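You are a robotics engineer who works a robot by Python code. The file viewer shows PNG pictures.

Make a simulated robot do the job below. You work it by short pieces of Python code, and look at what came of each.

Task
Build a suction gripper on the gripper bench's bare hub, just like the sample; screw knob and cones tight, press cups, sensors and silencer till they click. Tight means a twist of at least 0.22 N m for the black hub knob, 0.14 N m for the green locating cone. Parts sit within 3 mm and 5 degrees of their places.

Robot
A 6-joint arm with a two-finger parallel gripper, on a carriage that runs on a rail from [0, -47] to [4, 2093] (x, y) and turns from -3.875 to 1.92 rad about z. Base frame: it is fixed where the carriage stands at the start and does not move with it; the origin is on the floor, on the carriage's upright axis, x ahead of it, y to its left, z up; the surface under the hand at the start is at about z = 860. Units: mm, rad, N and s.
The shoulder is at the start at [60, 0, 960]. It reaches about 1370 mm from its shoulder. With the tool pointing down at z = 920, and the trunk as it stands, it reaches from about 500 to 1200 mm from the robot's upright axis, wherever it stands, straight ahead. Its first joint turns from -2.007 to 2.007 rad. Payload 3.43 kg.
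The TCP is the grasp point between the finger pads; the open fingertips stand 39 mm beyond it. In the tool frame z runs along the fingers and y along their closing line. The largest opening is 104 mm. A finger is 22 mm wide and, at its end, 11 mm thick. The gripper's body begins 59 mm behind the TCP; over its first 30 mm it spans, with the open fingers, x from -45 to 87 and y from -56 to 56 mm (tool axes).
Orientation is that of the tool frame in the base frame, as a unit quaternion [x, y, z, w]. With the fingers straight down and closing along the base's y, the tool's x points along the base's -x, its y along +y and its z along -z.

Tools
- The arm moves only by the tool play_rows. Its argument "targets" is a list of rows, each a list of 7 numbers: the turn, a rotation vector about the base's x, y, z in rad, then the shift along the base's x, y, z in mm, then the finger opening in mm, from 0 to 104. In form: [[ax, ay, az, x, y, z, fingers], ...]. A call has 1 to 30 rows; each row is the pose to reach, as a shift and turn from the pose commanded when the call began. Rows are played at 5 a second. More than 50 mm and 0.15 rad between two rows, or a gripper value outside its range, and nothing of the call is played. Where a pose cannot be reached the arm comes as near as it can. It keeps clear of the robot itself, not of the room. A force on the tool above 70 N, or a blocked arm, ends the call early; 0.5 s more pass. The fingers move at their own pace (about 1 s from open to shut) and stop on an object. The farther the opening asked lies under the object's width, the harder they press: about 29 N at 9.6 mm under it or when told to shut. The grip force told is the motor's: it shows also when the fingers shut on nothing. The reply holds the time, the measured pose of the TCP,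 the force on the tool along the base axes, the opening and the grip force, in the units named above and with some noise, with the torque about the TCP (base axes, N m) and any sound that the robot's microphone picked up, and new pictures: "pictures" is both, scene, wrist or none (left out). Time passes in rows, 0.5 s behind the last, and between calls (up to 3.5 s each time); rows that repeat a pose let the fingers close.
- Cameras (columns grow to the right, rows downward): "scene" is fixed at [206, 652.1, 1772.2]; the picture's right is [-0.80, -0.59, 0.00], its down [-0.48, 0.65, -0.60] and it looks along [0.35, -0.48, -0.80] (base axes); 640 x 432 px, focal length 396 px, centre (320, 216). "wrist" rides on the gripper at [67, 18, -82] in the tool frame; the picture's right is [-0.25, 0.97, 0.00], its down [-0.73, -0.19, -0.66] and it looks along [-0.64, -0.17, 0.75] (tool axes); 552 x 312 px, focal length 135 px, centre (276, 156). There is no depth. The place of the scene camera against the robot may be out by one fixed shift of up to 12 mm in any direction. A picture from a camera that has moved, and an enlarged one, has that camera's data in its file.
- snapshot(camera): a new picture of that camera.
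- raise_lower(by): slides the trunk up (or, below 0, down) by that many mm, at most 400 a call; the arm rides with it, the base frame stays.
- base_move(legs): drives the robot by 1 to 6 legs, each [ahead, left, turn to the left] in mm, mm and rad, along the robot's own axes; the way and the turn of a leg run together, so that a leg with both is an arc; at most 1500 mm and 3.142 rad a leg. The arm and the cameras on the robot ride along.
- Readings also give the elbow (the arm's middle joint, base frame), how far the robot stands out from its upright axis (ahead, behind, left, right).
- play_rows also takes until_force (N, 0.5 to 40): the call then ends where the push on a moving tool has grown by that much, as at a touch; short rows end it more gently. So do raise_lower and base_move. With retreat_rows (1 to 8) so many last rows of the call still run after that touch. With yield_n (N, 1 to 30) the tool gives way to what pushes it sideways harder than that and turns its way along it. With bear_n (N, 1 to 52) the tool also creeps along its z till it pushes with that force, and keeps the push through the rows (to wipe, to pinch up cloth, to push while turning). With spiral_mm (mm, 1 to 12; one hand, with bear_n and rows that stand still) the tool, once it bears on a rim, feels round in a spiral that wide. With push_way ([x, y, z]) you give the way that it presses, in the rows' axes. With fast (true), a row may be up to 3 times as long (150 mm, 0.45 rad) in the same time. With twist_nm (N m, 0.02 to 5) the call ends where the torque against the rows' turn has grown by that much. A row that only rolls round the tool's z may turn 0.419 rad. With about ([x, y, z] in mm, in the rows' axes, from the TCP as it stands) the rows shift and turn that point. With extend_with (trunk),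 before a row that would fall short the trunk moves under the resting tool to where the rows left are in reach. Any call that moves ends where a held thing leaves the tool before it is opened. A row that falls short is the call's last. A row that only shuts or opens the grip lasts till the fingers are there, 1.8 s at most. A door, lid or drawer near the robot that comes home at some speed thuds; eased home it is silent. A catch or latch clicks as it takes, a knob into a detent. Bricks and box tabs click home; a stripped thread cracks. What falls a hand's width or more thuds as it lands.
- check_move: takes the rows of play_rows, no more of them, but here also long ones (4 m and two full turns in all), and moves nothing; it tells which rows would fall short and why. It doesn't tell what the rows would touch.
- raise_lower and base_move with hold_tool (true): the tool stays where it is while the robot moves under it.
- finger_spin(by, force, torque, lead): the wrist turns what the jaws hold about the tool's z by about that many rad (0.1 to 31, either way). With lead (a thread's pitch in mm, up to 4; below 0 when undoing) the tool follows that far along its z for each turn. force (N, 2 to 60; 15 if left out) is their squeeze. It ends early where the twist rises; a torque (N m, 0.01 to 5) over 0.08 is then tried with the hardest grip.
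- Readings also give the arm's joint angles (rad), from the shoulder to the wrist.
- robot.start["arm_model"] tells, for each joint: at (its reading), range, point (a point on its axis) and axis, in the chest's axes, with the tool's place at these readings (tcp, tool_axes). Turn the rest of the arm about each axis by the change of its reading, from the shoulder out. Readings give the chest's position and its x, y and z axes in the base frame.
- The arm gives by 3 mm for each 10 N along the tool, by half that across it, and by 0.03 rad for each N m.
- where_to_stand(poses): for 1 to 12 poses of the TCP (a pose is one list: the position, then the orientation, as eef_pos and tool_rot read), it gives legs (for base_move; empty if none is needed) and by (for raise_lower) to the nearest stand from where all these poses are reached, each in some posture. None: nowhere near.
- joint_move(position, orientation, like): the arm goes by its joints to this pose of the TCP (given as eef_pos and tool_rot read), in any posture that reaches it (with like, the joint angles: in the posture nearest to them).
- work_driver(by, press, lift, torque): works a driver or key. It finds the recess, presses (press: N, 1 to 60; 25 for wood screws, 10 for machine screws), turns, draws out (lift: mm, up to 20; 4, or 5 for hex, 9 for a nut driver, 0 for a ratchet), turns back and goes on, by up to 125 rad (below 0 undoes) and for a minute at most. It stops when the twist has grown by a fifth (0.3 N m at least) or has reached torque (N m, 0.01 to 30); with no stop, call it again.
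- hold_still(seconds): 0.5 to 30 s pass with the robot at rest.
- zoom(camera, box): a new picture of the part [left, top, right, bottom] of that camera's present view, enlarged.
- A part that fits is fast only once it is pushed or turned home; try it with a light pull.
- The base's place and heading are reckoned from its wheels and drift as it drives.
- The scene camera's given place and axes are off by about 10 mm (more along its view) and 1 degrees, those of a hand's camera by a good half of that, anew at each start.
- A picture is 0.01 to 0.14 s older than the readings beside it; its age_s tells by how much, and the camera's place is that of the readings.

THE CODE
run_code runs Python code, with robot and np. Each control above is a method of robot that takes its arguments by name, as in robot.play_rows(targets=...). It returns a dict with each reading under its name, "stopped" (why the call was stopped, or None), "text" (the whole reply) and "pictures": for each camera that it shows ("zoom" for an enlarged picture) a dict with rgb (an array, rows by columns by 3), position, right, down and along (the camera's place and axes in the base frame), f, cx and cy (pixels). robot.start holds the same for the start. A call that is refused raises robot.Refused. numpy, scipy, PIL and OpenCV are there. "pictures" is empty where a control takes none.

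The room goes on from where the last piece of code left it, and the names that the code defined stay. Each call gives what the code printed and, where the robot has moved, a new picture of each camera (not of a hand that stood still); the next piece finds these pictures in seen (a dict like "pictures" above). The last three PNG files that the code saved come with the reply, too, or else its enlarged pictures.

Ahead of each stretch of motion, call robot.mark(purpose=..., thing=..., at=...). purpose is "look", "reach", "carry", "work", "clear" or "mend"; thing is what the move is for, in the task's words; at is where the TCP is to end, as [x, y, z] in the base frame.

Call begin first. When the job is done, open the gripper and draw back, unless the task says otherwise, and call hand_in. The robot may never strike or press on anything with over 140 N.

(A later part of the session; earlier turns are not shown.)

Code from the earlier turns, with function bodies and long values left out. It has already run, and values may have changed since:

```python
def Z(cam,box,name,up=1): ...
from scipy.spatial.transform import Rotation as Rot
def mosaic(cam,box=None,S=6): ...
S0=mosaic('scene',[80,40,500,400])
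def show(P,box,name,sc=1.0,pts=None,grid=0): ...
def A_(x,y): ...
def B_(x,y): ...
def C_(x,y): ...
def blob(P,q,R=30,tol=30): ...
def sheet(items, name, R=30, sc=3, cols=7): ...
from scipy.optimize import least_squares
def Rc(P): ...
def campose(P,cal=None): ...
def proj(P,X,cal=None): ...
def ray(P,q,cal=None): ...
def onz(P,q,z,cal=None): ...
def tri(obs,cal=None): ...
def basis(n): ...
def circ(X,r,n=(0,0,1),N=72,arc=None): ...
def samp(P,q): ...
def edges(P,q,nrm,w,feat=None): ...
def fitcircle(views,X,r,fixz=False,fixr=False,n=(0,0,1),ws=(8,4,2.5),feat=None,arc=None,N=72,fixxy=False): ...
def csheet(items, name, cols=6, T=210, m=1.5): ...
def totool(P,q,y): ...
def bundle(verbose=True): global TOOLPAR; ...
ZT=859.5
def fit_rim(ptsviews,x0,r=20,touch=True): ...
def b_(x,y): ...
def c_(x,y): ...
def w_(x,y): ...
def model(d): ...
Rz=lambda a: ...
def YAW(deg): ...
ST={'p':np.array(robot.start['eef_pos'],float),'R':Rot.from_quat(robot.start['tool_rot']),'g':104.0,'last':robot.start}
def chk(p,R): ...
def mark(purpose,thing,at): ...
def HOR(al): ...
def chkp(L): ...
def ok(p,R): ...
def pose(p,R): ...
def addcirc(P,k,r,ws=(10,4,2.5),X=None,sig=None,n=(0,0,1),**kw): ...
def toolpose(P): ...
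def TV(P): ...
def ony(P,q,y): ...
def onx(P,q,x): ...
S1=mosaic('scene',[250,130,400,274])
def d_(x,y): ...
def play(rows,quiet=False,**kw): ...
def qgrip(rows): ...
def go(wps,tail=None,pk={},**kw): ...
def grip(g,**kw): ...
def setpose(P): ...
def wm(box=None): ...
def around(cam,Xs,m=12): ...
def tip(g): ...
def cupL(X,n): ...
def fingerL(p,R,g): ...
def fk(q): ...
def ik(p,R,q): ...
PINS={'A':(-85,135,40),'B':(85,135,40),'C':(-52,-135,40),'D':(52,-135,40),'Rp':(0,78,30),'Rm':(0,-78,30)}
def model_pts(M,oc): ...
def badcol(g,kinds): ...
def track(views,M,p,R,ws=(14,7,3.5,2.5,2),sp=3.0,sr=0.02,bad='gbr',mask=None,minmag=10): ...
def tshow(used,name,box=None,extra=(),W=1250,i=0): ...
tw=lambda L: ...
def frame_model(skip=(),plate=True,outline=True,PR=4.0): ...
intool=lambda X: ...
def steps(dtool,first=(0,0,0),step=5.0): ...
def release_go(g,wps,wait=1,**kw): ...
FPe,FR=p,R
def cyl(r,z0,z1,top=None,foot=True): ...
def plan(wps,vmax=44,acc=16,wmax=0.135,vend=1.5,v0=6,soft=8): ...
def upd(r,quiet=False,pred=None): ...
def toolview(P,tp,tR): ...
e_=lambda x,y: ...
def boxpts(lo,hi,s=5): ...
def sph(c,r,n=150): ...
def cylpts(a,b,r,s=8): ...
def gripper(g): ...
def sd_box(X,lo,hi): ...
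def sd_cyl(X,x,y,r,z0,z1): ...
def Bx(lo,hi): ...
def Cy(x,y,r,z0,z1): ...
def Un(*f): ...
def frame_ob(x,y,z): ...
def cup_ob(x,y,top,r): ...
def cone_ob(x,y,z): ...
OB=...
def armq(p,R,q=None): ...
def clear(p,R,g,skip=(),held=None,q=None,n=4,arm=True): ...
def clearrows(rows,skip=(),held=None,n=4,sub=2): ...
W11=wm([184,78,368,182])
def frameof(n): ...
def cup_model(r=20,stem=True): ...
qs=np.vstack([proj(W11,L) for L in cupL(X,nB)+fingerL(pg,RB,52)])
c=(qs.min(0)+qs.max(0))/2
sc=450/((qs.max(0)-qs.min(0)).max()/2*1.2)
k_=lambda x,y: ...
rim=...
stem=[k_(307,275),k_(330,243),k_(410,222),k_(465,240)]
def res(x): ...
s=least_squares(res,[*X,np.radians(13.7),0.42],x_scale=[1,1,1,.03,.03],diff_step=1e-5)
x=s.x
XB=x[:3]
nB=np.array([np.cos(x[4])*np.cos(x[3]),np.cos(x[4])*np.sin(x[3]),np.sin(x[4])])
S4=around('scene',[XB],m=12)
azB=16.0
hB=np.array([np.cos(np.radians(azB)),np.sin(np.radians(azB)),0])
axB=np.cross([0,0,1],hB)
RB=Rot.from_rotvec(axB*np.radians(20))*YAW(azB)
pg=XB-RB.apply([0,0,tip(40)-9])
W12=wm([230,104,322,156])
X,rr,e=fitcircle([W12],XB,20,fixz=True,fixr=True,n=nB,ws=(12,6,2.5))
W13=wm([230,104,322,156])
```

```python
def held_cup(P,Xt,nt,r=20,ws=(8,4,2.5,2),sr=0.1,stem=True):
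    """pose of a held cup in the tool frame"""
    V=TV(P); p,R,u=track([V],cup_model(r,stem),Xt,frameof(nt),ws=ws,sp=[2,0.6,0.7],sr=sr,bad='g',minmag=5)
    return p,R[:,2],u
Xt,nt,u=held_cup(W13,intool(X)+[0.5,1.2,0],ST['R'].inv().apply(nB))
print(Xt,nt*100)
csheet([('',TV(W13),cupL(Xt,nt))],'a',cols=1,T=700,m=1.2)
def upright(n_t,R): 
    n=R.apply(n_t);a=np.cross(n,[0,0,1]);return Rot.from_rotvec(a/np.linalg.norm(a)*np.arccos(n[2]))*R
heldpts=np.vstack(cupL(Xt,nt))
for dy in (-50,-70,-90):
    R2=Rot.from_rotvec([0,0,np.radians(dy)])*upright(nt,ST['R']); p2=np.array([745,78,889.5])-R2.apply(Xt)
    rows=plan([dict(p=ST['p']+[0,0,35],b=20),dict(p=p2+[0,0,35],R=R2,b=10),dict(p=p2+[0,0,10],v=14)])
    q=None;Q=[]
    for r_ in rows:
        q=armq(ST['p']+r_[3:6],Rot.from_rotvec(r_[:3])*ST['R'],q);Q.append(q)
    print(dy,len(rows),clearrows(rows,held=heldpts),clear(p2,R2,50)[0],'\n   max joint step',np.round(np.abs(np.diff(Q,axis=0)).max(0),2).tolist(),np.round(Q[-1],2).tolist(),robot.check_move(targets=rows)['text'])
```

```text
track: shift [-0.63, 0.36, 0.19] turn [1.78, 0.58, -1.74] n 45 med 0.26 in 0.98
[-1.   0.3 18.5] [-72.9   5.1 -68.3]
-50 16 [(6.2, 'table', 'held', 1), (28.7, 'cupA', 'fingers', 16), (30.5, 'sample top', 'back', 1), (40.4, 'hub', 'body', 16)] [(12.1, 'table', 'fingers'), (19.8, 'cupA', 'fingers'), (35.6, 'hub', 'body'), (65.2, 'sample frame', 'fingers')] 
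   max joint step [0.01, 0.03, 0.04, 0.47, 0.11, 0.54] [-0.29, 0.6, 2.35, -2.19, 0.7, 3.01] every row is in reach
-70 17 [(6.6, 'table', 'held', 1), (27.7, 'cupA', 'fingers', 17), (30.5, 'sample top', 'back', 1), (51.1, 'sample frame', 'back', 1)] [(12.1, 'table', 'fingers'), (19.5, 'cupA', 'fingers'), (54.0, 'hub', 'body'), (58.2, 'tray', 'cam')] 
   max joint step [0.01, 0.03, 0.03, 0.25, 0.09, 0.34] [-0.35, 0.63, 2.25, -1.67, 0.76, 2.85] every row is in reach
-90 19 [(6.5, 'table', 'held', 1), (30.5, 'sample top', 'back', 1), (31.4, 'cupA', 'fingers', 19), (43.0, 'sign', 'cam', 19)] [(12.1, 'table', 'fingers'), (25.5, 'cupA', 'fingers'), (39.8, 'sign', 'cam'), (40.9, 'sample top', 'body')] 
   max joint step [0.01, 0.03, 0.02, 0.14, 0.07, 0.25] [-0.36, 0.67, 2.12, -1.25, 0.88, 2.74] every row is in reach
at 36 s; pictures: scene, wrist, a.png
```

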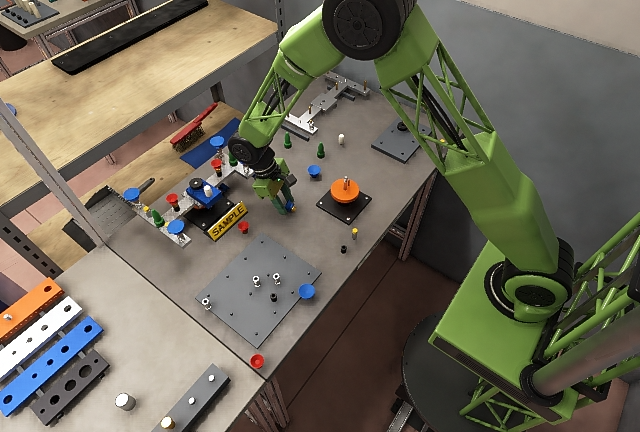

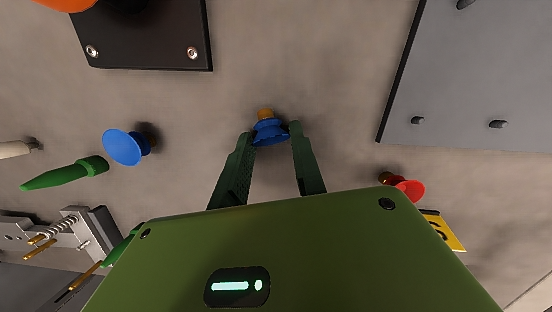

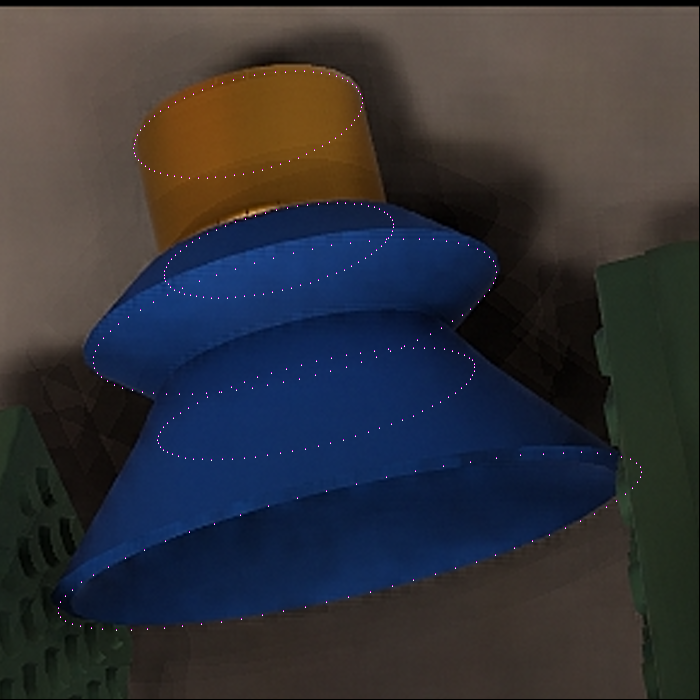

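```python
mark('mend','fallen blue cup',[745,78,905])
r=go([dict(p=ST['p']+[3,-4,32],v=20)],pk=dict(soft=0,vend=5))
W14=wm([230,104,322,156])
Xt2,nt2,u=held_cup(W14,Xt,nt)
print(Xt2,nt2*100)
csheet([('',TV(W14),cupL(Xt2,nt2))],'a',cols=1,T=700,m=1.3)
```

```text
t 37.5 p [704.1 154.3 928.7] rot [-2.66, 19.84, 15.96] inn [-0.2 -0.4  0.7] d12 [-0.5  0.3  0. ] F [-0.5, 0.8, 0.0] T [-0.01, -0.01, 0.01] gap 38.5 gf 2.8 | stopped: None
track: shift [-0.0, 0.11, 0.09] turn [0.06, -0.04, -0.06] n 47 med 0.26 in 0.94
[-1.   0.4 18.6] [-72.9   5.2 -68.3]
at 37 s; pictures: scene, wrist, a.png
```

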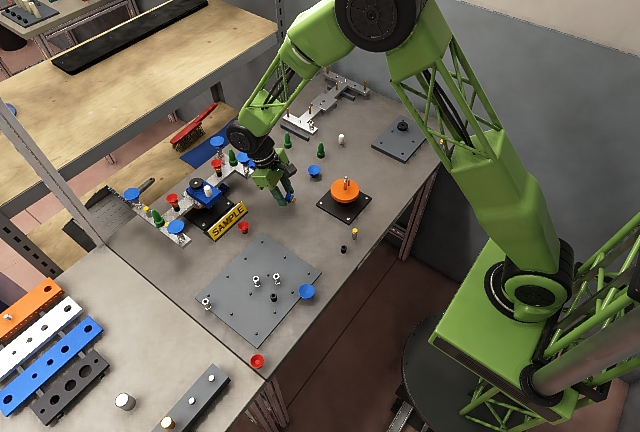

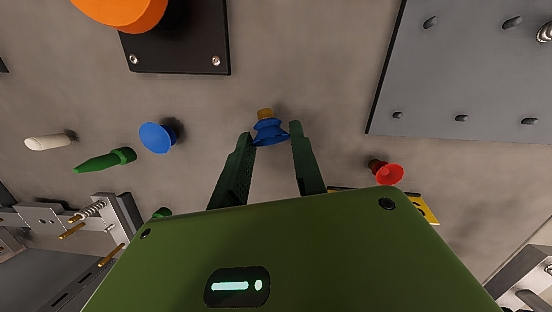

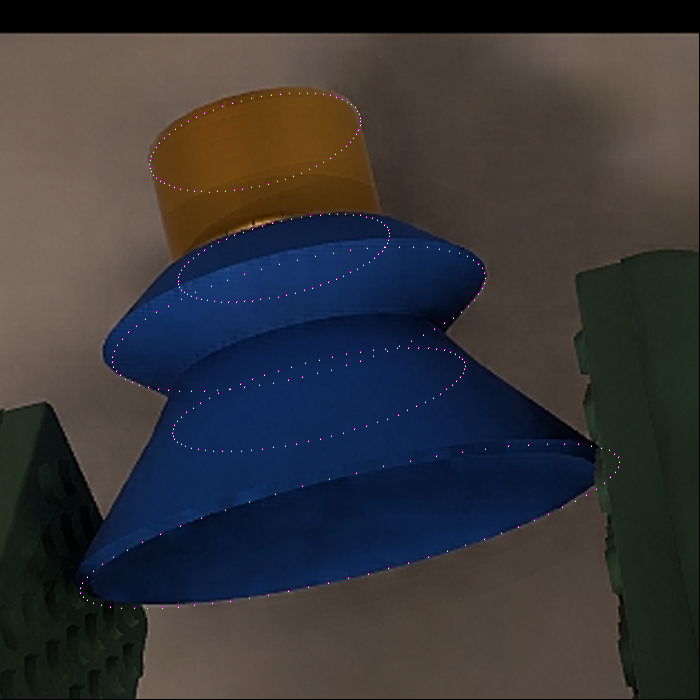

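```python
R2=Rot.from_rotvec([0,0,np.radians(-85)])*upright(nt,ST['R']); p2=np.array([745,78,889.5])-R2.apply(Xt)
rows=plan([dict(p=p2+[0,0,32],R=R2,b=10),dict(p=p2+[0,0,7],v=14)])
print(len(rows),clearrows(rows,held=heldpts))
r=play(rows)
W15=wm([230,104,322,156])
Xt,nt,u=held_cup(W15,Xt,nt); Xw=tw(Xt);nw=ST['R'].apply(nt);print(Xw,nw*100)
S5=around('scene',[Xw],m=12)
csheet([('',TV(W15),cupL(Xt,nt)),('',S5,cupL(Xw,nw))],'a',cols=2,T=600,m=1.5)
```

```text
18 [(7.0, 'table', 'held', 18), (29.0, 'cupA', 'fingers', 18), (33.9, 'sample top', 'back', 1), (51.0, 'sample frame', 'body', 18)]
t 41.3 p [738.4  91.4 908.5] rot [-24.93, -43.06, -64.14] inn [-0.2  0.9  0.1] d12 [ 1.4 -0.6 -0.7] F [-0.2, 0.4, -0.2] T [-0.01, 0.01, 0.01] gap 38.5 gf 2.0 | stopped: None
track: shift [0.46, -0.32, 0.01] turn [-0.37, -1.29, 0.3] n 49 med 0.23 in 0.96
[744.4  78.9 896.3] [ -1.7   1.8 100. ]
at 41 s; pictures: scene, wrist, a.png
```

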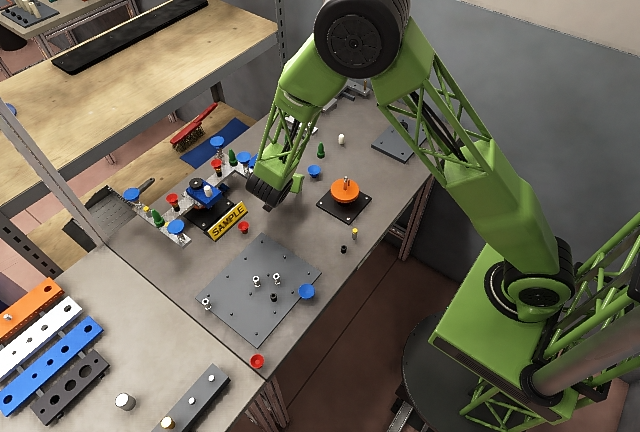

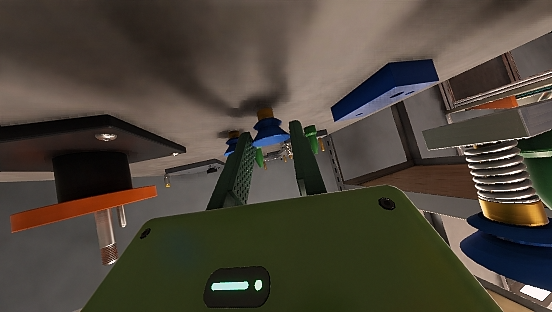

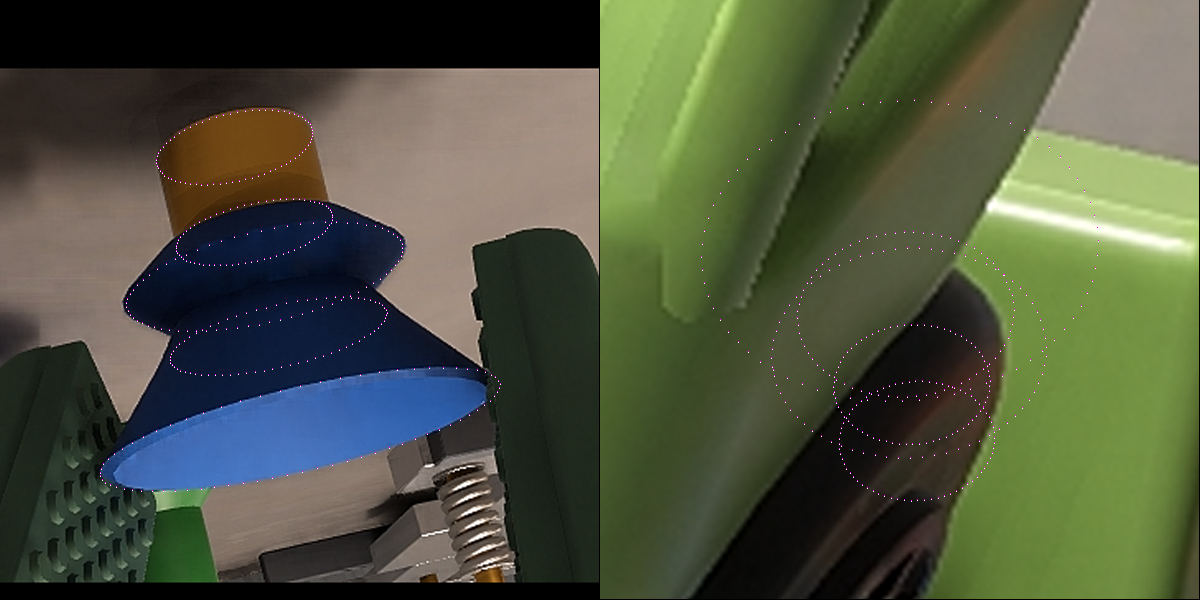

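```python
def wsteps(d,step=1.4):
    d=np.array(d,float);n=max(1,int(np.ceil(np.linalg.norm(d)/step)))
    return [[0,0,0,*map(float,d*(i+1)/n),float(ST['g'])] for i in range(n)]
r=play(wsteps([0,0,-7.0],1.4),until_force=1.5)
W16=wm([230,104,322,156])
Xt,nt,u=held_cup(W16,Xt,nt); Xw=tw(Xt);nw=ST['R'].apply(nt);print(Xw,nw*100)
csheet([('',TV(W16),cupL(Xt,nt))],'a',cols=1,T=700,m=1.5)
```

```text
t 42.8 p [738.5  91.3 902. ] rot [-24.89, -43.1, -64.12] inn [ 0.2 -0.2  0.9] d12 [-1.   1.3 -1.2] F [-0.1, 0.1, -0.8] T [0.01, 0.01, -0.02] gap 38.5 gf 2.4 | stopped: None
track: shift [0.03, 0.0, -0.05] turn [0.01, 0.0, -0.01] n 47 med 0.23 in 0.94
[744.5  78.9 889.7] [ -1.8   1.8 100. ]
at 43 s; pictures: scene, wrist, a.png
```

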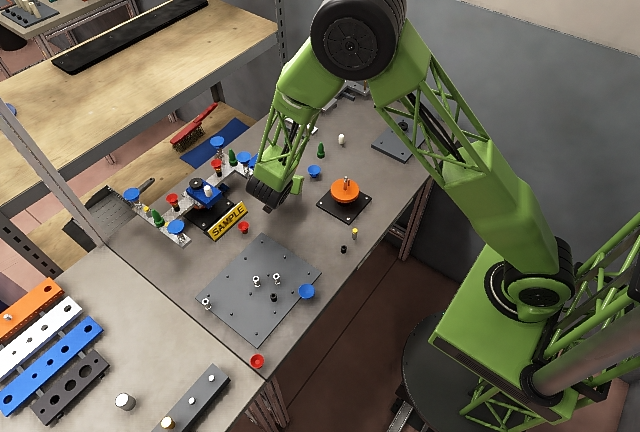

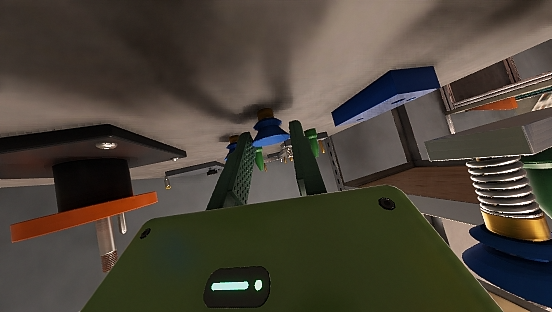

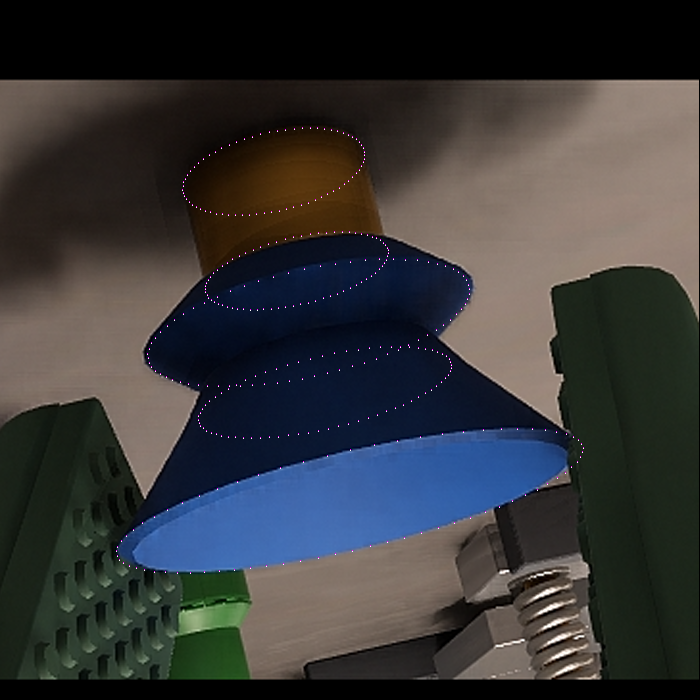

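```python
CUPB=np.array([Xw[0],Xw[1],889.4]); OB['cupB']=Cy(*CUPB[:2],20,ZT,890)
Xsp,rr,e=fitcircle([S0],onz(S0,A_(804,650),879.4),7.5,fixz=True,fixr=True,ws=(3,2));print(Xsp)
g0=ST['g'];ST['g']=52
for lean in (3,4,5,6):
    Rs=Rot.from_rotvec([np.radians(lean),0,0])*YAW(-90); pg=Xsp-Rs.apply([0,0,10]); 
    rows=qgrip(plan([dict(p=ST['p']+[0,0,30]-ST['R'].apply([0,0,35]),b=30),dict(p=pg+[0,0,80],R=Rs,g=28,b=30),dict(p=pg+[0,0,26],v=22)]))
    full=rows+[rows[-1][:5]+[rows[-1][5]-26,28]]
    print(lean,len(rows),robot.check_move(targets=full)['text'][:200],np.round(armq(pg+[0,0,80],Rs),3).tolist())
print(clearrows(rows))
ST['g']=g0
```

```text
[481.2 176.3 879.4]
3 13 would fall short: row 1, 2, 3, 4, 5, 6, 7, 8, 9, 10, 11, 12, 13, 14 (row 1: the arm would meet the robot's body; short by 4.0 mm and 0.0 rad; no clear posture reaches the last pose from here; it does  [-0.374, 0.312, 2.492, 0.155, 0.322, 1.798]
4 13 would fall short: row 1, 2, 3, 4, 5, 6, 7, 8, 9, 10, 11, 12, 13, 14 (row 1: the arm would meet the robot's body; short by 4.0 mm and 0.0 rad; another posture of the arm reaches the last pose; with ext [-0.366, 0.311, 2.495, 0.211, 0.317, 1.737]
5 13 would fall short: row 1, 2, 3, 4, 5, 6, 7, 8, 9, 10, 11, 12, 13, 14 (row 1: the arm would meet the robot's body; short by 4.0 mm and 0.0 rad; another posture of the arm reaches the last pose; with ext [-0.358, 0.31, 2.498, 0.268, 0.313, 1.674]
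6 14 would fall short: row 1, 2, 3, 4, 5, 6, 7, 8, 9, 10, 11, 12, 13, 14, 15 (row 1: the arm would meet the robot's body; short by 3.0 mm and 0.0 rad; another posture of the arm reaches the last pose; with [-0.349, 0.31, 2.501, 0.328, 0.31, 1.609]
[(5.4, 'cupB', 'fingers', 1), (11.5, 'spa1', 'fingers', 14), (18.0, 'table', 'fingers', 1), (25.6, 'cupA', 'fingers', 1)]
at 43 s; pictures: scene, wrist
```

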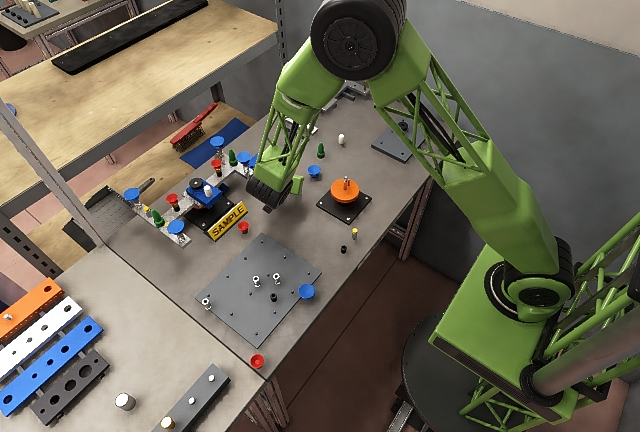

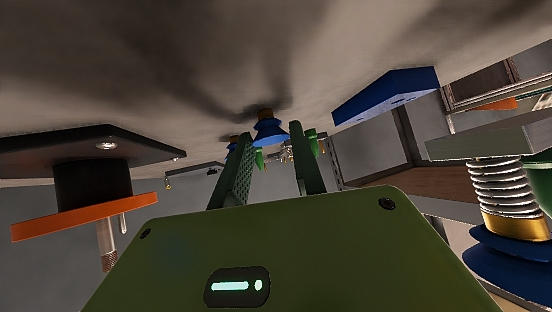

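```python
print(ST['last']['joint angles'])
def jpath(rows):
    q=None;Q=[]
    for r_ in rows:
        q=armq(ST['p']+r_[3:6],Rot.from_rotvec(r_[:3])*ST['R'],q);Q.append(q)
    return np.array(Q)
g0=ST['g'];ST['g']=52
Rs=Rot.from_rotvec([np.radians(5),0,0])*YAW(-90); pg=Xsp-Rs.apply([0,0,10])
Rm=Rot.from_rotvec(0.6*(Rs*ST['R'].inv()).as_rotvec())*ST['R']
rows=qgrip(plan([dict(p=ST['p']+[0,-3,50],b=25),dict(p=[640,120,1010],R=Rm,g=40,b=60),dict(p=pg+[0,0,80],R=Rs,g=28,b=30),dict(p=pg+[0,0,26],v=22)]))
print(len(rows),robot.check_move(targets=rows+[rows[-1][:5]+[rows[-1][5]-26,28]])['text'][:200],np.round(jpath(rows)[:,0],3).tolist(),np.round(np.abs(np.diff(jpath(rows),axis=0)).max(0),2).tolist())
print(clearrows(rows))
ST['g']=g0
```

```text
[-0.365, 0.67, 0.0, 2.155, -1.37, 0.84, 2.789]
14 every row is in reach [-0.364, -0.361, -0.354, -0.344, -0.331, -0.321, -0.317, -0.326, -0.34, -0.353, -0.358, -0.358, -0.358, -0.358] [0.01, 0.06, 0.07, 0.25, 0.07, 0.19]
[(5.3, 'cupB', 'fingers', 1), (11.6, 'spa1', 'fingers', 14), (19.0, 'table', 'fingers', 1), (23.2, 'cupA', 'fingers', 1)]
at 43 s; pictures: scene, wrist
```

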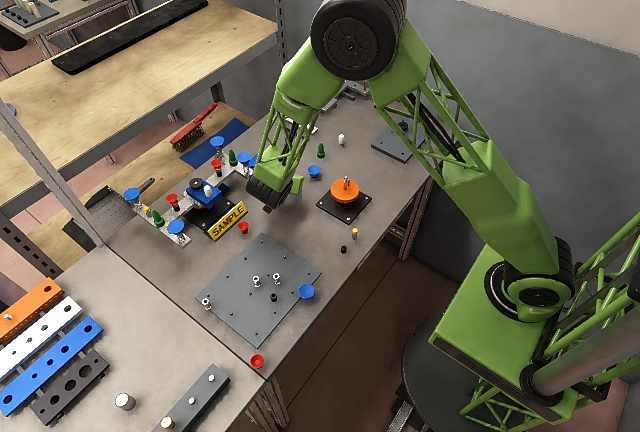

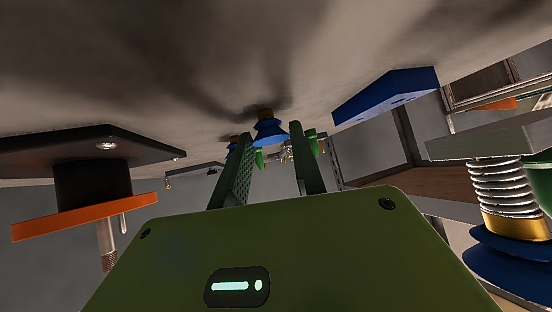

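```python
mark('clear','blue cup',ST['p']+[0,0,50])
r=grip(52,quiet=True)
mark('reach','black spacer',pg)
r=go([dict(p=ST['p']+[0,-3,50],b=25),dict(p=[640,120,1010],R=Rm,g=40,b=60),dict(p=pg+[0,0,80],R=Rs,g=28,b=30),dict(p=pg+[0,0,26],v=22)])
W17=wm([230,90,322,194])
X,rr,e=fitcircle([W17],Xsp,7.5,fixz=True,ws=(16,8,4,2.5));print(X,rr,e,intool(X))
S5=around('scene',[CUPB],m=12)
Xb,r2,e=fitcircle([S5],CUPB,20,fixz=True);print(Xb,r2,e)
csheet([('',W17,[circ(X,rr),circ(X-[0,0,20],rr)]),('',S5,cupL(Xb,np.array([0,0,1.])))],'a',cols=2,T=600,m=1.5)
```

```text
t 46.6 p [481.7 176.6 914.9] rot [3.82, 3.92, -89.97] inn [ 0.7  1.5 -0.6] d12 [-0.8  1.3  0.8] F [0.5, 0.3, -1.1] T [0.0, 0.02, 0.03] gap 27.9 gf 0.0 | stopped: None
[481.3 176.2 879.4] 7.710846710271881 0.15546419099434722 [-3.5 -0.4 35.4]
[744.9  79.1 889.4] 19.900456995779248 0.016171550105398266
at 47 s; pictures: scene, wrist, a.png
```

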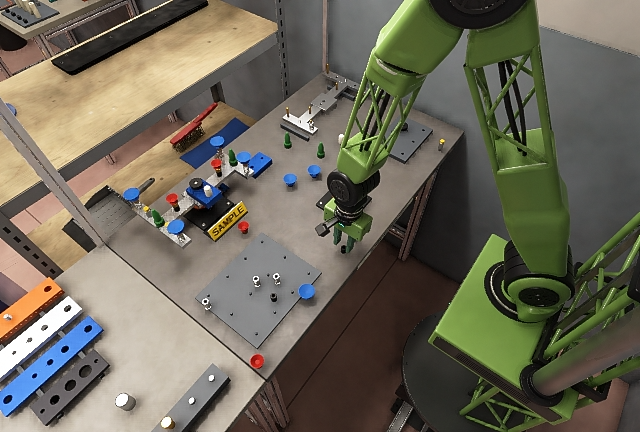

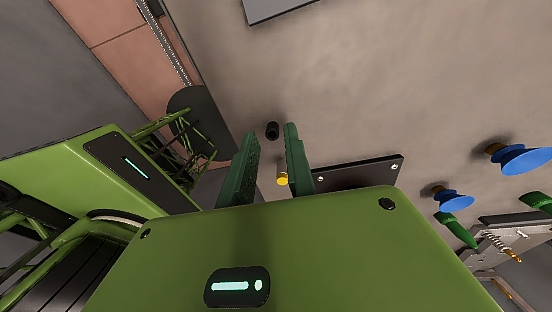

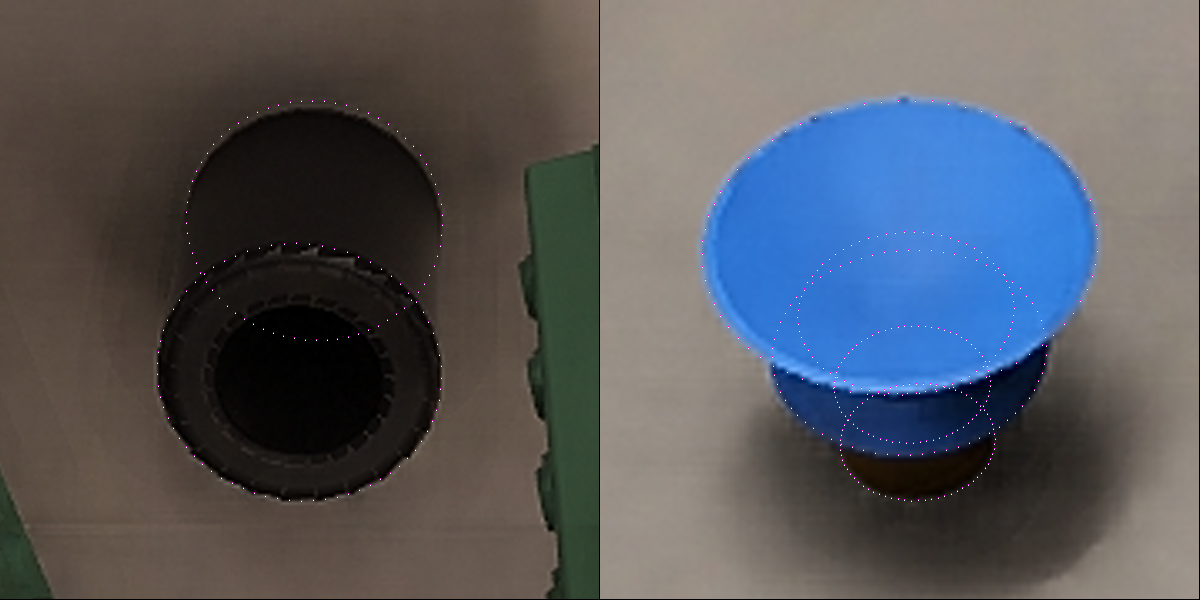

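```python
CUPB=Xb
pg=X-Rs.apply([0,0,10])
r=go([dict(p=pg+[0,0,15],R=Rs,b=6,v=14),dict(p=pg,v=14)])
r=grip(11)
W18=wm([230,104,322,156])
nt=ST['R'].inv().apply([0,0,1.])
Xw,rr,e=fitcircle([W18],[ST['p'][0],X[1],879.4],7.7,fixz=True,ws=(10,5,2.5));Xs=intool(Xw);print(Xs,rr,e)
im1=[('',W18,[circ(Xw,rr),circ(Xw-[0,0,19.7],rr)])]
assert r['grasp_force']>4
HELD=Xs-nt*19.7
del OB['spa1']
FN=FR[:,2];FT=Rot.from_rotvec(np.cross([0,0,1],FN))
Rp=FT*ST['R']; top=FPe+FR@[0,-78,30]
ph=top+FN*7-Rp.apply(HELD)
mark('carry','black spacer',ph-FN*36)
rows=plan([dict(p=ST['p']+[10,-3,110],b=70),dict(p=[640,30,1030],b=100),dict(p=ph+FN*60,R=Rp,b=35),dict(p=ph,v=20)])
print(len(rows),clearrows(rows,held=np.array([HELD])),robot.check_move(targets=rows)['text'][:100])
r=play(rows)
W19=wm([92,52,368,208])
p,R,u=track([W19],frame_model(skip=('D',)),FPe,FR,ws=(16,10,5,2.5,2),bad='gb',sr=0.01)
top=p+R@[0,-78,30]; print(intool(top),HELD,ST['R'].inv().apply(R[:,2])*100,nt*100)
Xs2,rr,e=fitcircle([TV(W19)],Xs,7.7,fixz=True,n=nt,ws=(5,2.5));print(Xs2)
tshow(u,'a');tshow(u,'b',box=[1500,560,1780,920],extra=[tw(circ(Xs,7.7,nt)),tw(circ(HELD,7.7,nt)),circ(top,2.2,R[:,2],24)])
```

```text
t 47.8 p [481.7 175.  890.6] rot [3.82, 3.91, -89.96] inn [ 0.4 -0.4  1.8] d12 [ 0.2  0.6 -1.5] F [0.7, 0.6, 0.1] T [0.02, -0.01, -0.01] gap 27.9 gf 0.0 | stopped: None
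t 48.5 p [481.9 174.8 890.5] rot [3.77, 4.06, -89.97] inn [ 0.6 -0.5 -0.2] d12 [-0.4  0.8 -0. ] F [-0.2, -0.1, 0.0] T [0.0, 0.03, 0.01] gap 15.7 gf 10.4 | stopped: None
    mean force: [0.22, 0.06, 0.04]
[-0.4 -0.1 11.1] 7.592940422309182 0.2847073418209706
20 [(-3.9, 'bare frame', 'held', 20), (6.9, 'table', 'held', 1), (29.1, 'sen1', 'fingers', 1), (31.2, 'hub', 'fingers', 7)] every row is in reach
t 52.8 p [ 890.1 -203.2  944.4] rot [0.66, 0.87, -90.05] inn [-1.6  0.3  0.2] d12 [-0.7  0.1 -1. ] F [0.4, 0.9, 0.3] T [0.05, -0.01, -0.01] gap 15.7 gf 9.6 | stopped: None
track: shift [-0.7, -1.03, -0.6] turn [-0.3, 0.08, -0.11] n 237 med 0.45 in 0.75
[-3.9  0.7 38.9] [-2.1 -0.1 30.8] [  9.4  -0.1 -99.6] [  8.7  -0.3 -99.6]
[-0.4 -0.1 11.1]
at 53 s; pictures: scene, wrist, a.png, b.png
```

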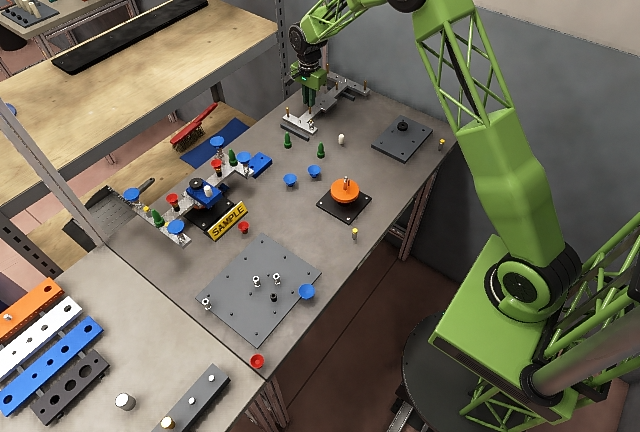

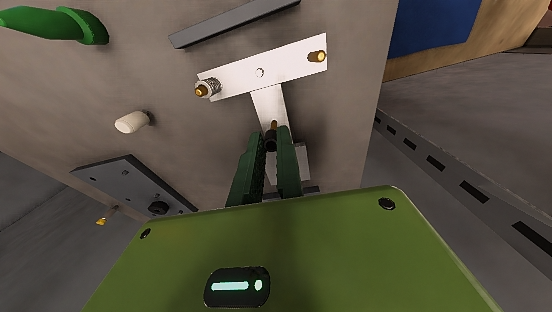

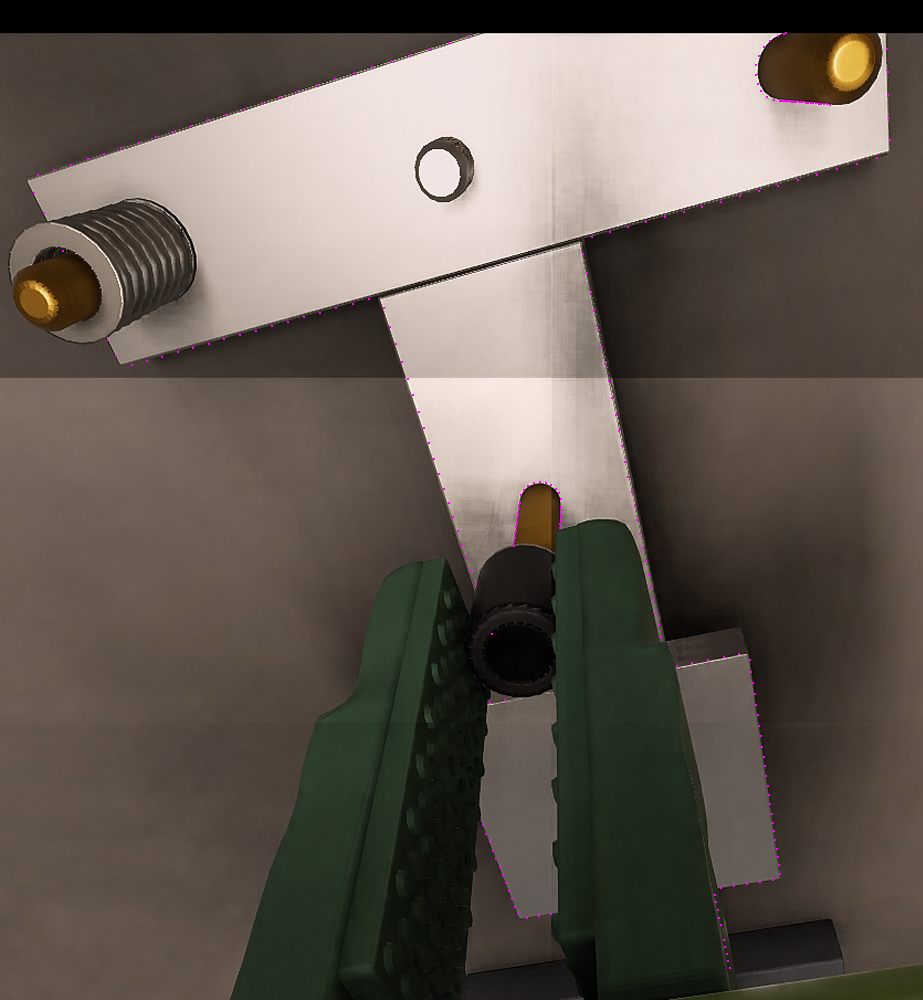

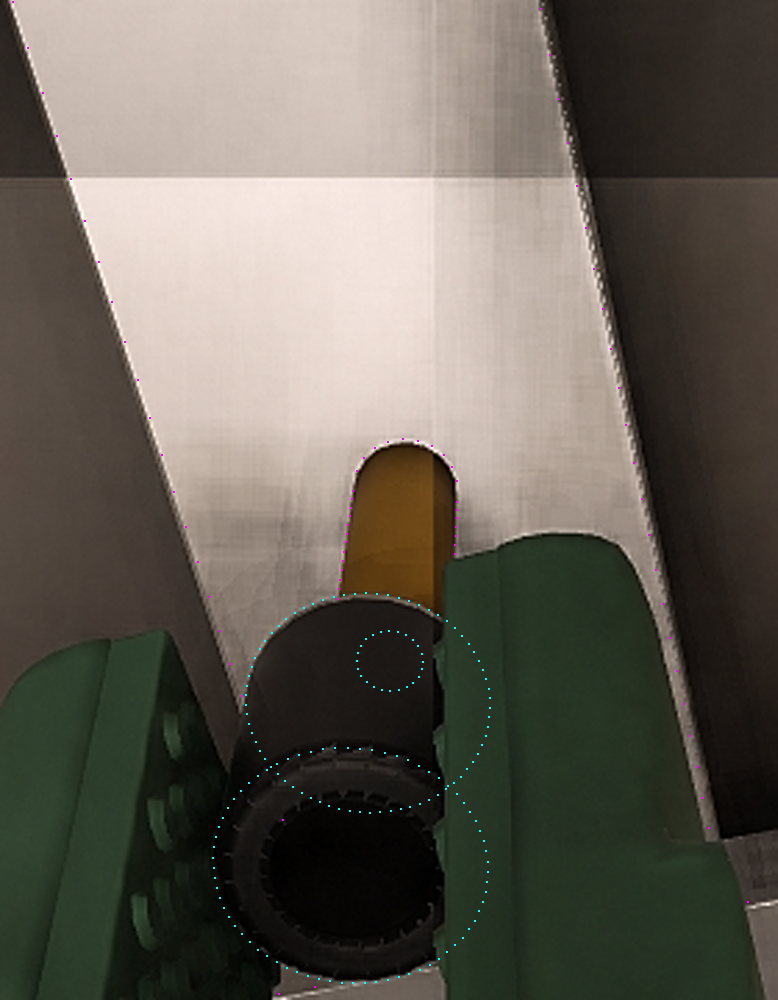

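```python
def insert_rows(held_w,top_w,n,depth,gap=2.5,step=5.0):
    """bring held_w onto the axis through top_w (first rows), then down the axis to depth below top_w"""
    d=top_w-held_w;ax=-np.asarray(n,float);h=d@ax;lat=d-h*ax;g=float(ST['g']);rows=[]
    h1=max(h-gap,0);k=max(1,int(np.ceil(h1/step)),int(np.ceil(np.linalg.norm(lat)/1.5)))
    for i in range(k): rows.append([0,0,0,*map(float,lat*min(1,(i+1)/max(k-1,1))+ax*h1*(i+1)/k),g])
    k=max(1,int(np.ceil((h+depth-h1)/step)))
    for i in range(k): rows.append([0,0,0,*map(float,lat+ax*(h1+(h+depth-h1)*(i+1)/k)),g])
    return rows
FPe,FR=p,R
r=play(insert_rows(tw(HELD),top,R[:,2],29.0),until_force=7)
W20=wm([138,52,368,208])
p,R,u=track([W20],frame_model(skip=('D','Rm')),FPe,FR,ws=(10,5,2.5,2),bad='gb',sr=0.005)
print(intool(p+R@[0,-78,0]),HELD)
tshow(u,'b',box=[1450,560,1850,1000],extra=[tw(circ(Xs,7.7,nt))])
```

```text
t 54.9 p [ 891.  -207.2  907.7] rot [0.72, 0.91, -90.05] inn [ 0.2 -0.1  0.5] d12 [-0.1  1.8  0.3] F [-0.3, 1.5, 2.0] T [0.01, -0.01, 0.0] gap 14.9 gf 10.7 | stopped: None
track: shift [0.41, 0.41, 0.86] turn [-0.13, 0.02, 0.12] n 140 med 0.52 in 0.76
[-1.7 -0.  31.5] [-2.1 -0.1 30.8]
at 55 s; pictures: scene, wrist, b.png
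```

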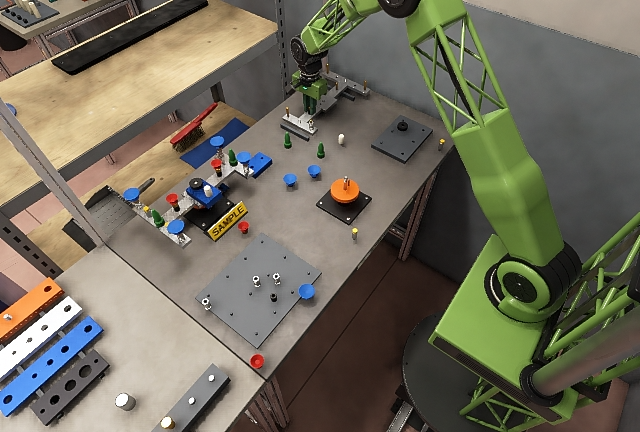

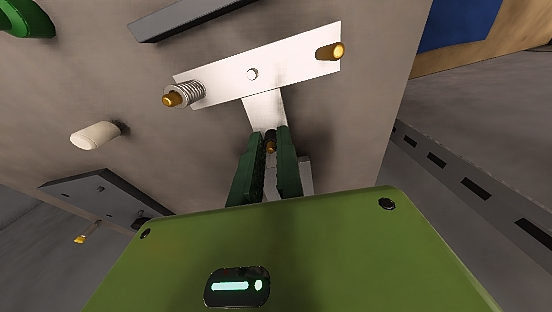

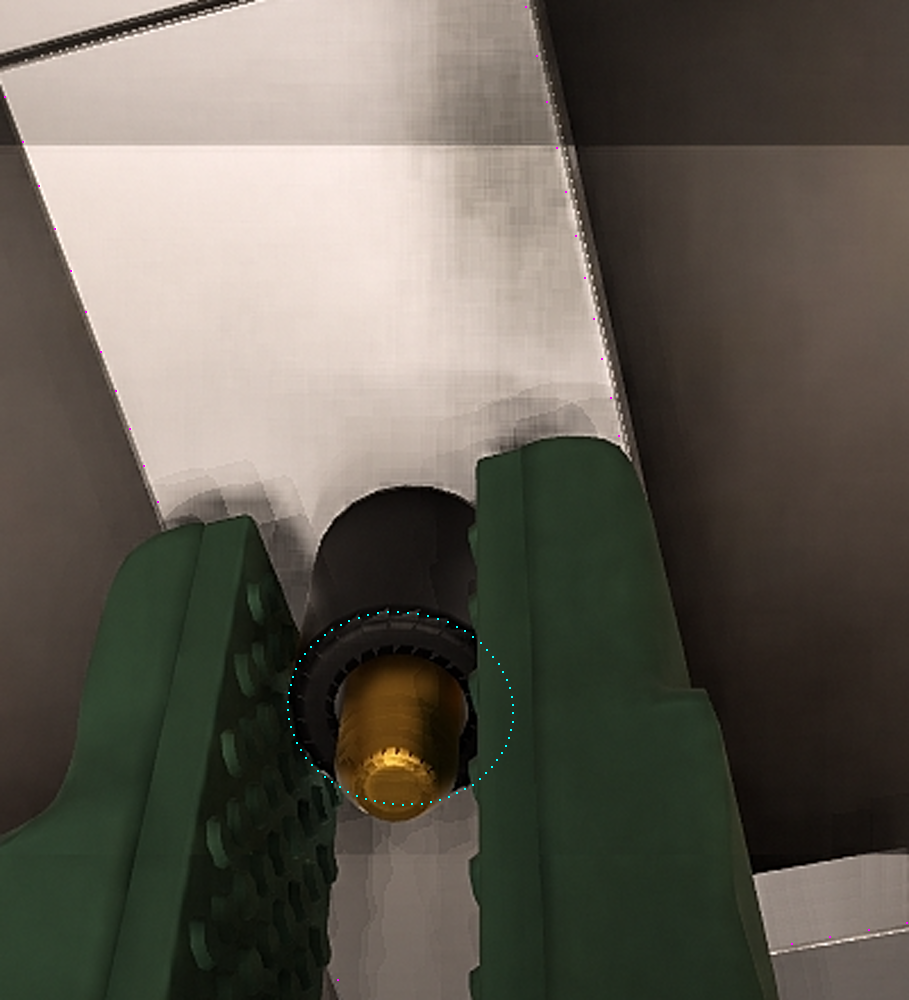

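```python
FPe=(FPe+p)/2; FN=FR[:,2]
# tool x toward the short bar, z down the frame's normal
def Rgrip(FR): 
    x=-FR[:,1];z=-FR[:,2];return Rot.from_matrix(np.array([x,np.cross(z,x),z]).T)
Rf=Rgrip(FR); GZ=tip(70)-8.5
pg=FPe+FR@[0,10,GZ]
mark('clear','black spacer',ST['p']+FN*40)
r=grip(34,quiet=True)
mark('reach','frame',pg)
r=go([dict(p=ST['p']+FN*48,b=20,g=50),dict(p=pg+FN*48,R=Rf,g=84,b=18),dict(p=pg+FN*20,v=18)])
W21=wm([92,26,460,182])
p,R,u=track([W21],frame_model(skip=('D','Rm')),FPe,FR,ws=(16,10,5,2.5,2),bad='gb',sr=0.01)
print(intool(p),np.degrees((Rgrip(R)*ST['R'].inv()).as_rotvec()))
tshow(u,'a')
```

```text
t 57.2 p [ 889.4 -292.4  927.6] rot [-3.48, -3.48, -90.82] inn [-0.1  0.7  1.2] d12 [-2.   2.6  1.8] F [-0.8, -0.9, 0.7] T [-0.03, -0.04, -0.04] gap 83.8 gf 0.1 | stopped: None
track: shift [0.27, -0.34, -1.04] turn [0.02, 0.21, -0.09] n 238 med 0.49 in 0.79
[ 9.3  0.3 46.1] [ 0.   0.2 -0.2]
at 57 s; pictures: scene, wrist, a.png
```

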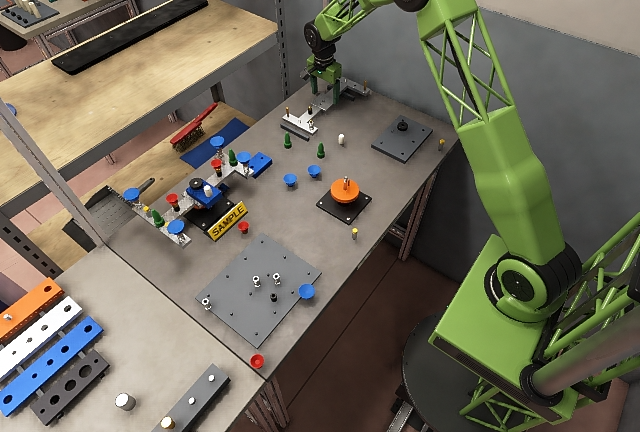

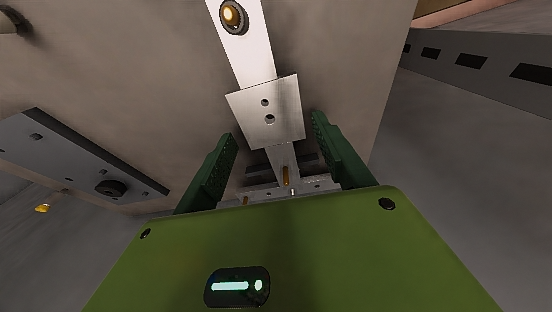

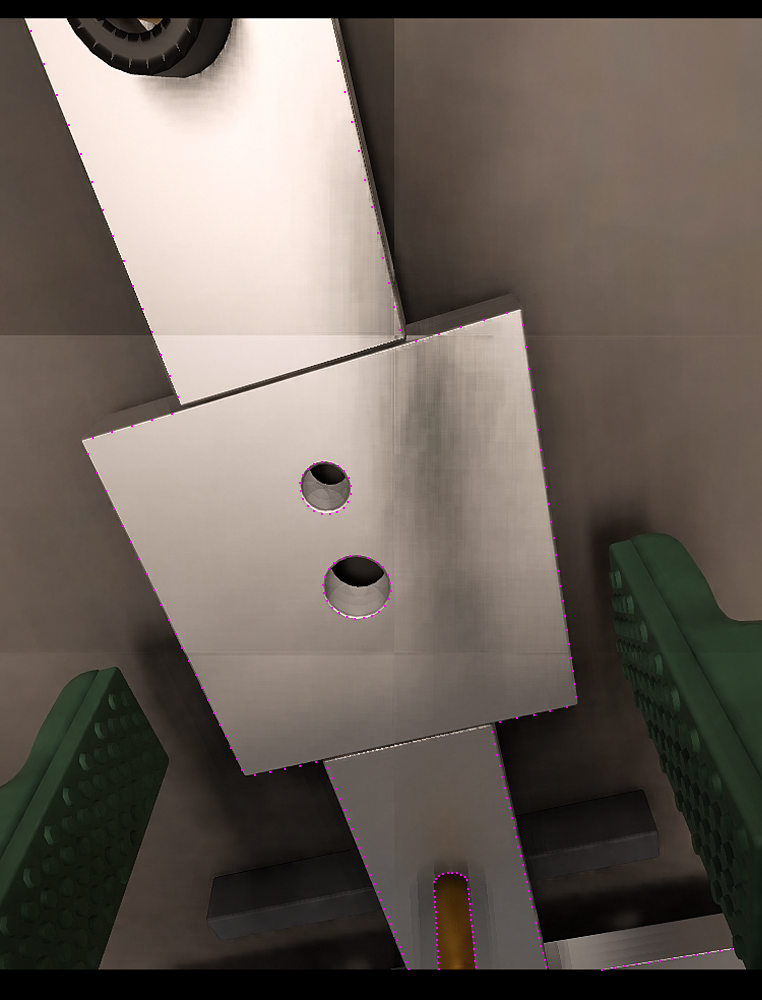

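```python
FPe,FR=p,R; FN=FR[:,2]
pg=FPe+FR@[0,10,GZ]
r=go([dict(p=pg+FN*14,R=Rgrip(FR),b=4,v=12),dict(p=pg,v=10)])
r=grip(57)
W22=wm([184,0,368,182])
def held_frame(P,p,R,ws=(8,4,2.5,2),sr=0.02):
    return track([TV(P)],frame_model(skip=('D','Rm')),p,R,ws=ws,bad='gb',sr=sr)
HFp,HFR,u=held_frame(W22,intool(FPe),ST['R'].inv().as_matrix()@FR)
print(HFp,np.round(HFR,4).tolist())
tshow(u,'a')
```

```text
t 58.5 p [ 889.8 -295.   904.9] rot [-3.62, -3.31, -91.03] inn [-0.1 -0.4 -1.1] d12 [-0.3  0.8 -0.3] F [-0.1, 0.6, 0.0] T [-0.03, 0.04, 0.0] gap 83.8 gf 0.0 | stopped: None
t 59.2 p [ 889.9 -295.4  905.3] rot [-3.55, -3.39, -91.07] inn [ 0.3 -0.9  1. ] d12 [-0.4  2.5 -0.6] F [-0.9, 0.9, -0.3] T [0.18, 0.0, 0.25] gap 70.2 gf 29.0 | stopped: None
    mean force: [-0.48, 0.26, 0.11]
track: shift [0.89, 0.14, -0.49] turn [-0.09, 0.44, -0.14] n 273 med 0.52 in 0.74
[11.5 -0.  23.2] [[-0.0042, -1.0, -0.0081], [-1.0, 0.0042, 0.0007], [-0.0007, 0.0081, -1.0]]
at 59 s; pictures: scene, wrist, a.png
```

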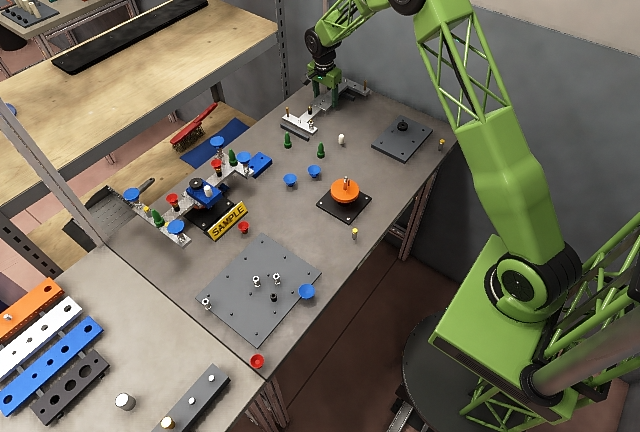

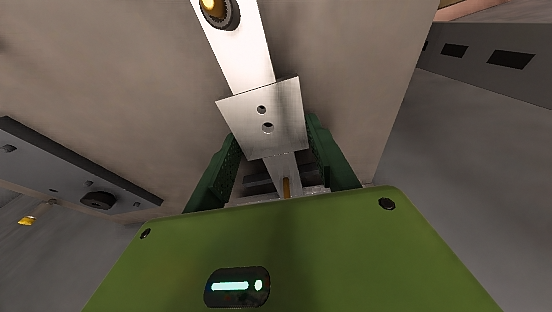

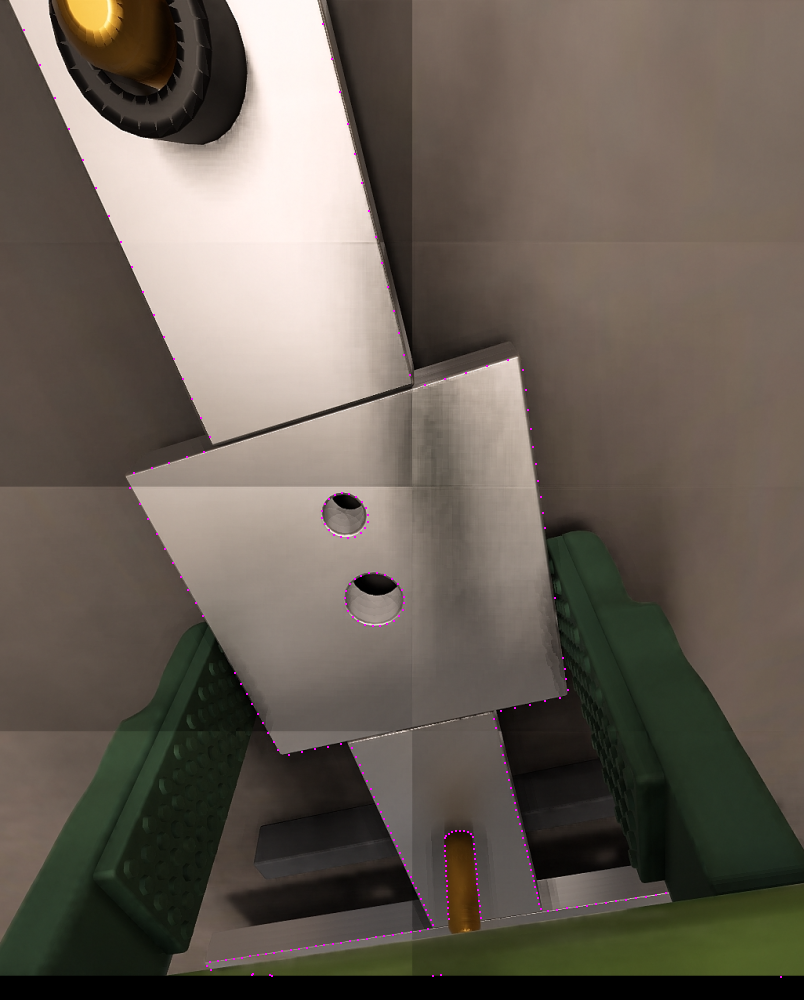

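```python
def frame_pts():
    X=[boxpts([-17.5,-135,-12],[17.5,135,0],8),boxpts([-35,-35,-12],[35,35,0],8),boxpts([-100,120,-12],[100,150,0],8),boxpts([-67,-150,-12],[67,-120,0],8)]
    X+=[cylpts([x,y,0],[x,y,h],4) for x,y,h in PINS.values()]
    return np.vstack(X)
del OB['bare frame']
mark('carry','frame',[575.4,50,945])
r=go([dict(p=ST['p']+[0,2,35],b=25,v=20),dict(p=ST['p']+[-12,25,85],R=YAW(-91))],pk=dict(soft=0,vend=8))
W23=wm([184,0,368,182])
HFp2,HFR2,u=held_frame(W23,HFp,HFR)
```

```text
t 60.8 p [ 878.6 -270.3  990.9] rot [-0.03, 0.03, -90.98] inn [0.9 0.2 0.7] d12 [-1.   0.7 -0.6] F [0.0, 1.0, -6.9] T [-0.07, -0.01, 0.01] gap 70.2 gf 29.0 | stopped: None
track: shift [-0.28, -0.28, 0.71] turn [-0.05, -0.43, -0.14] n 243 med 0.36 in 0.83
at 61 s; pictures: scene, wrist, 788_zoom.png, 789_zoom.png, 790_zoom.png
```

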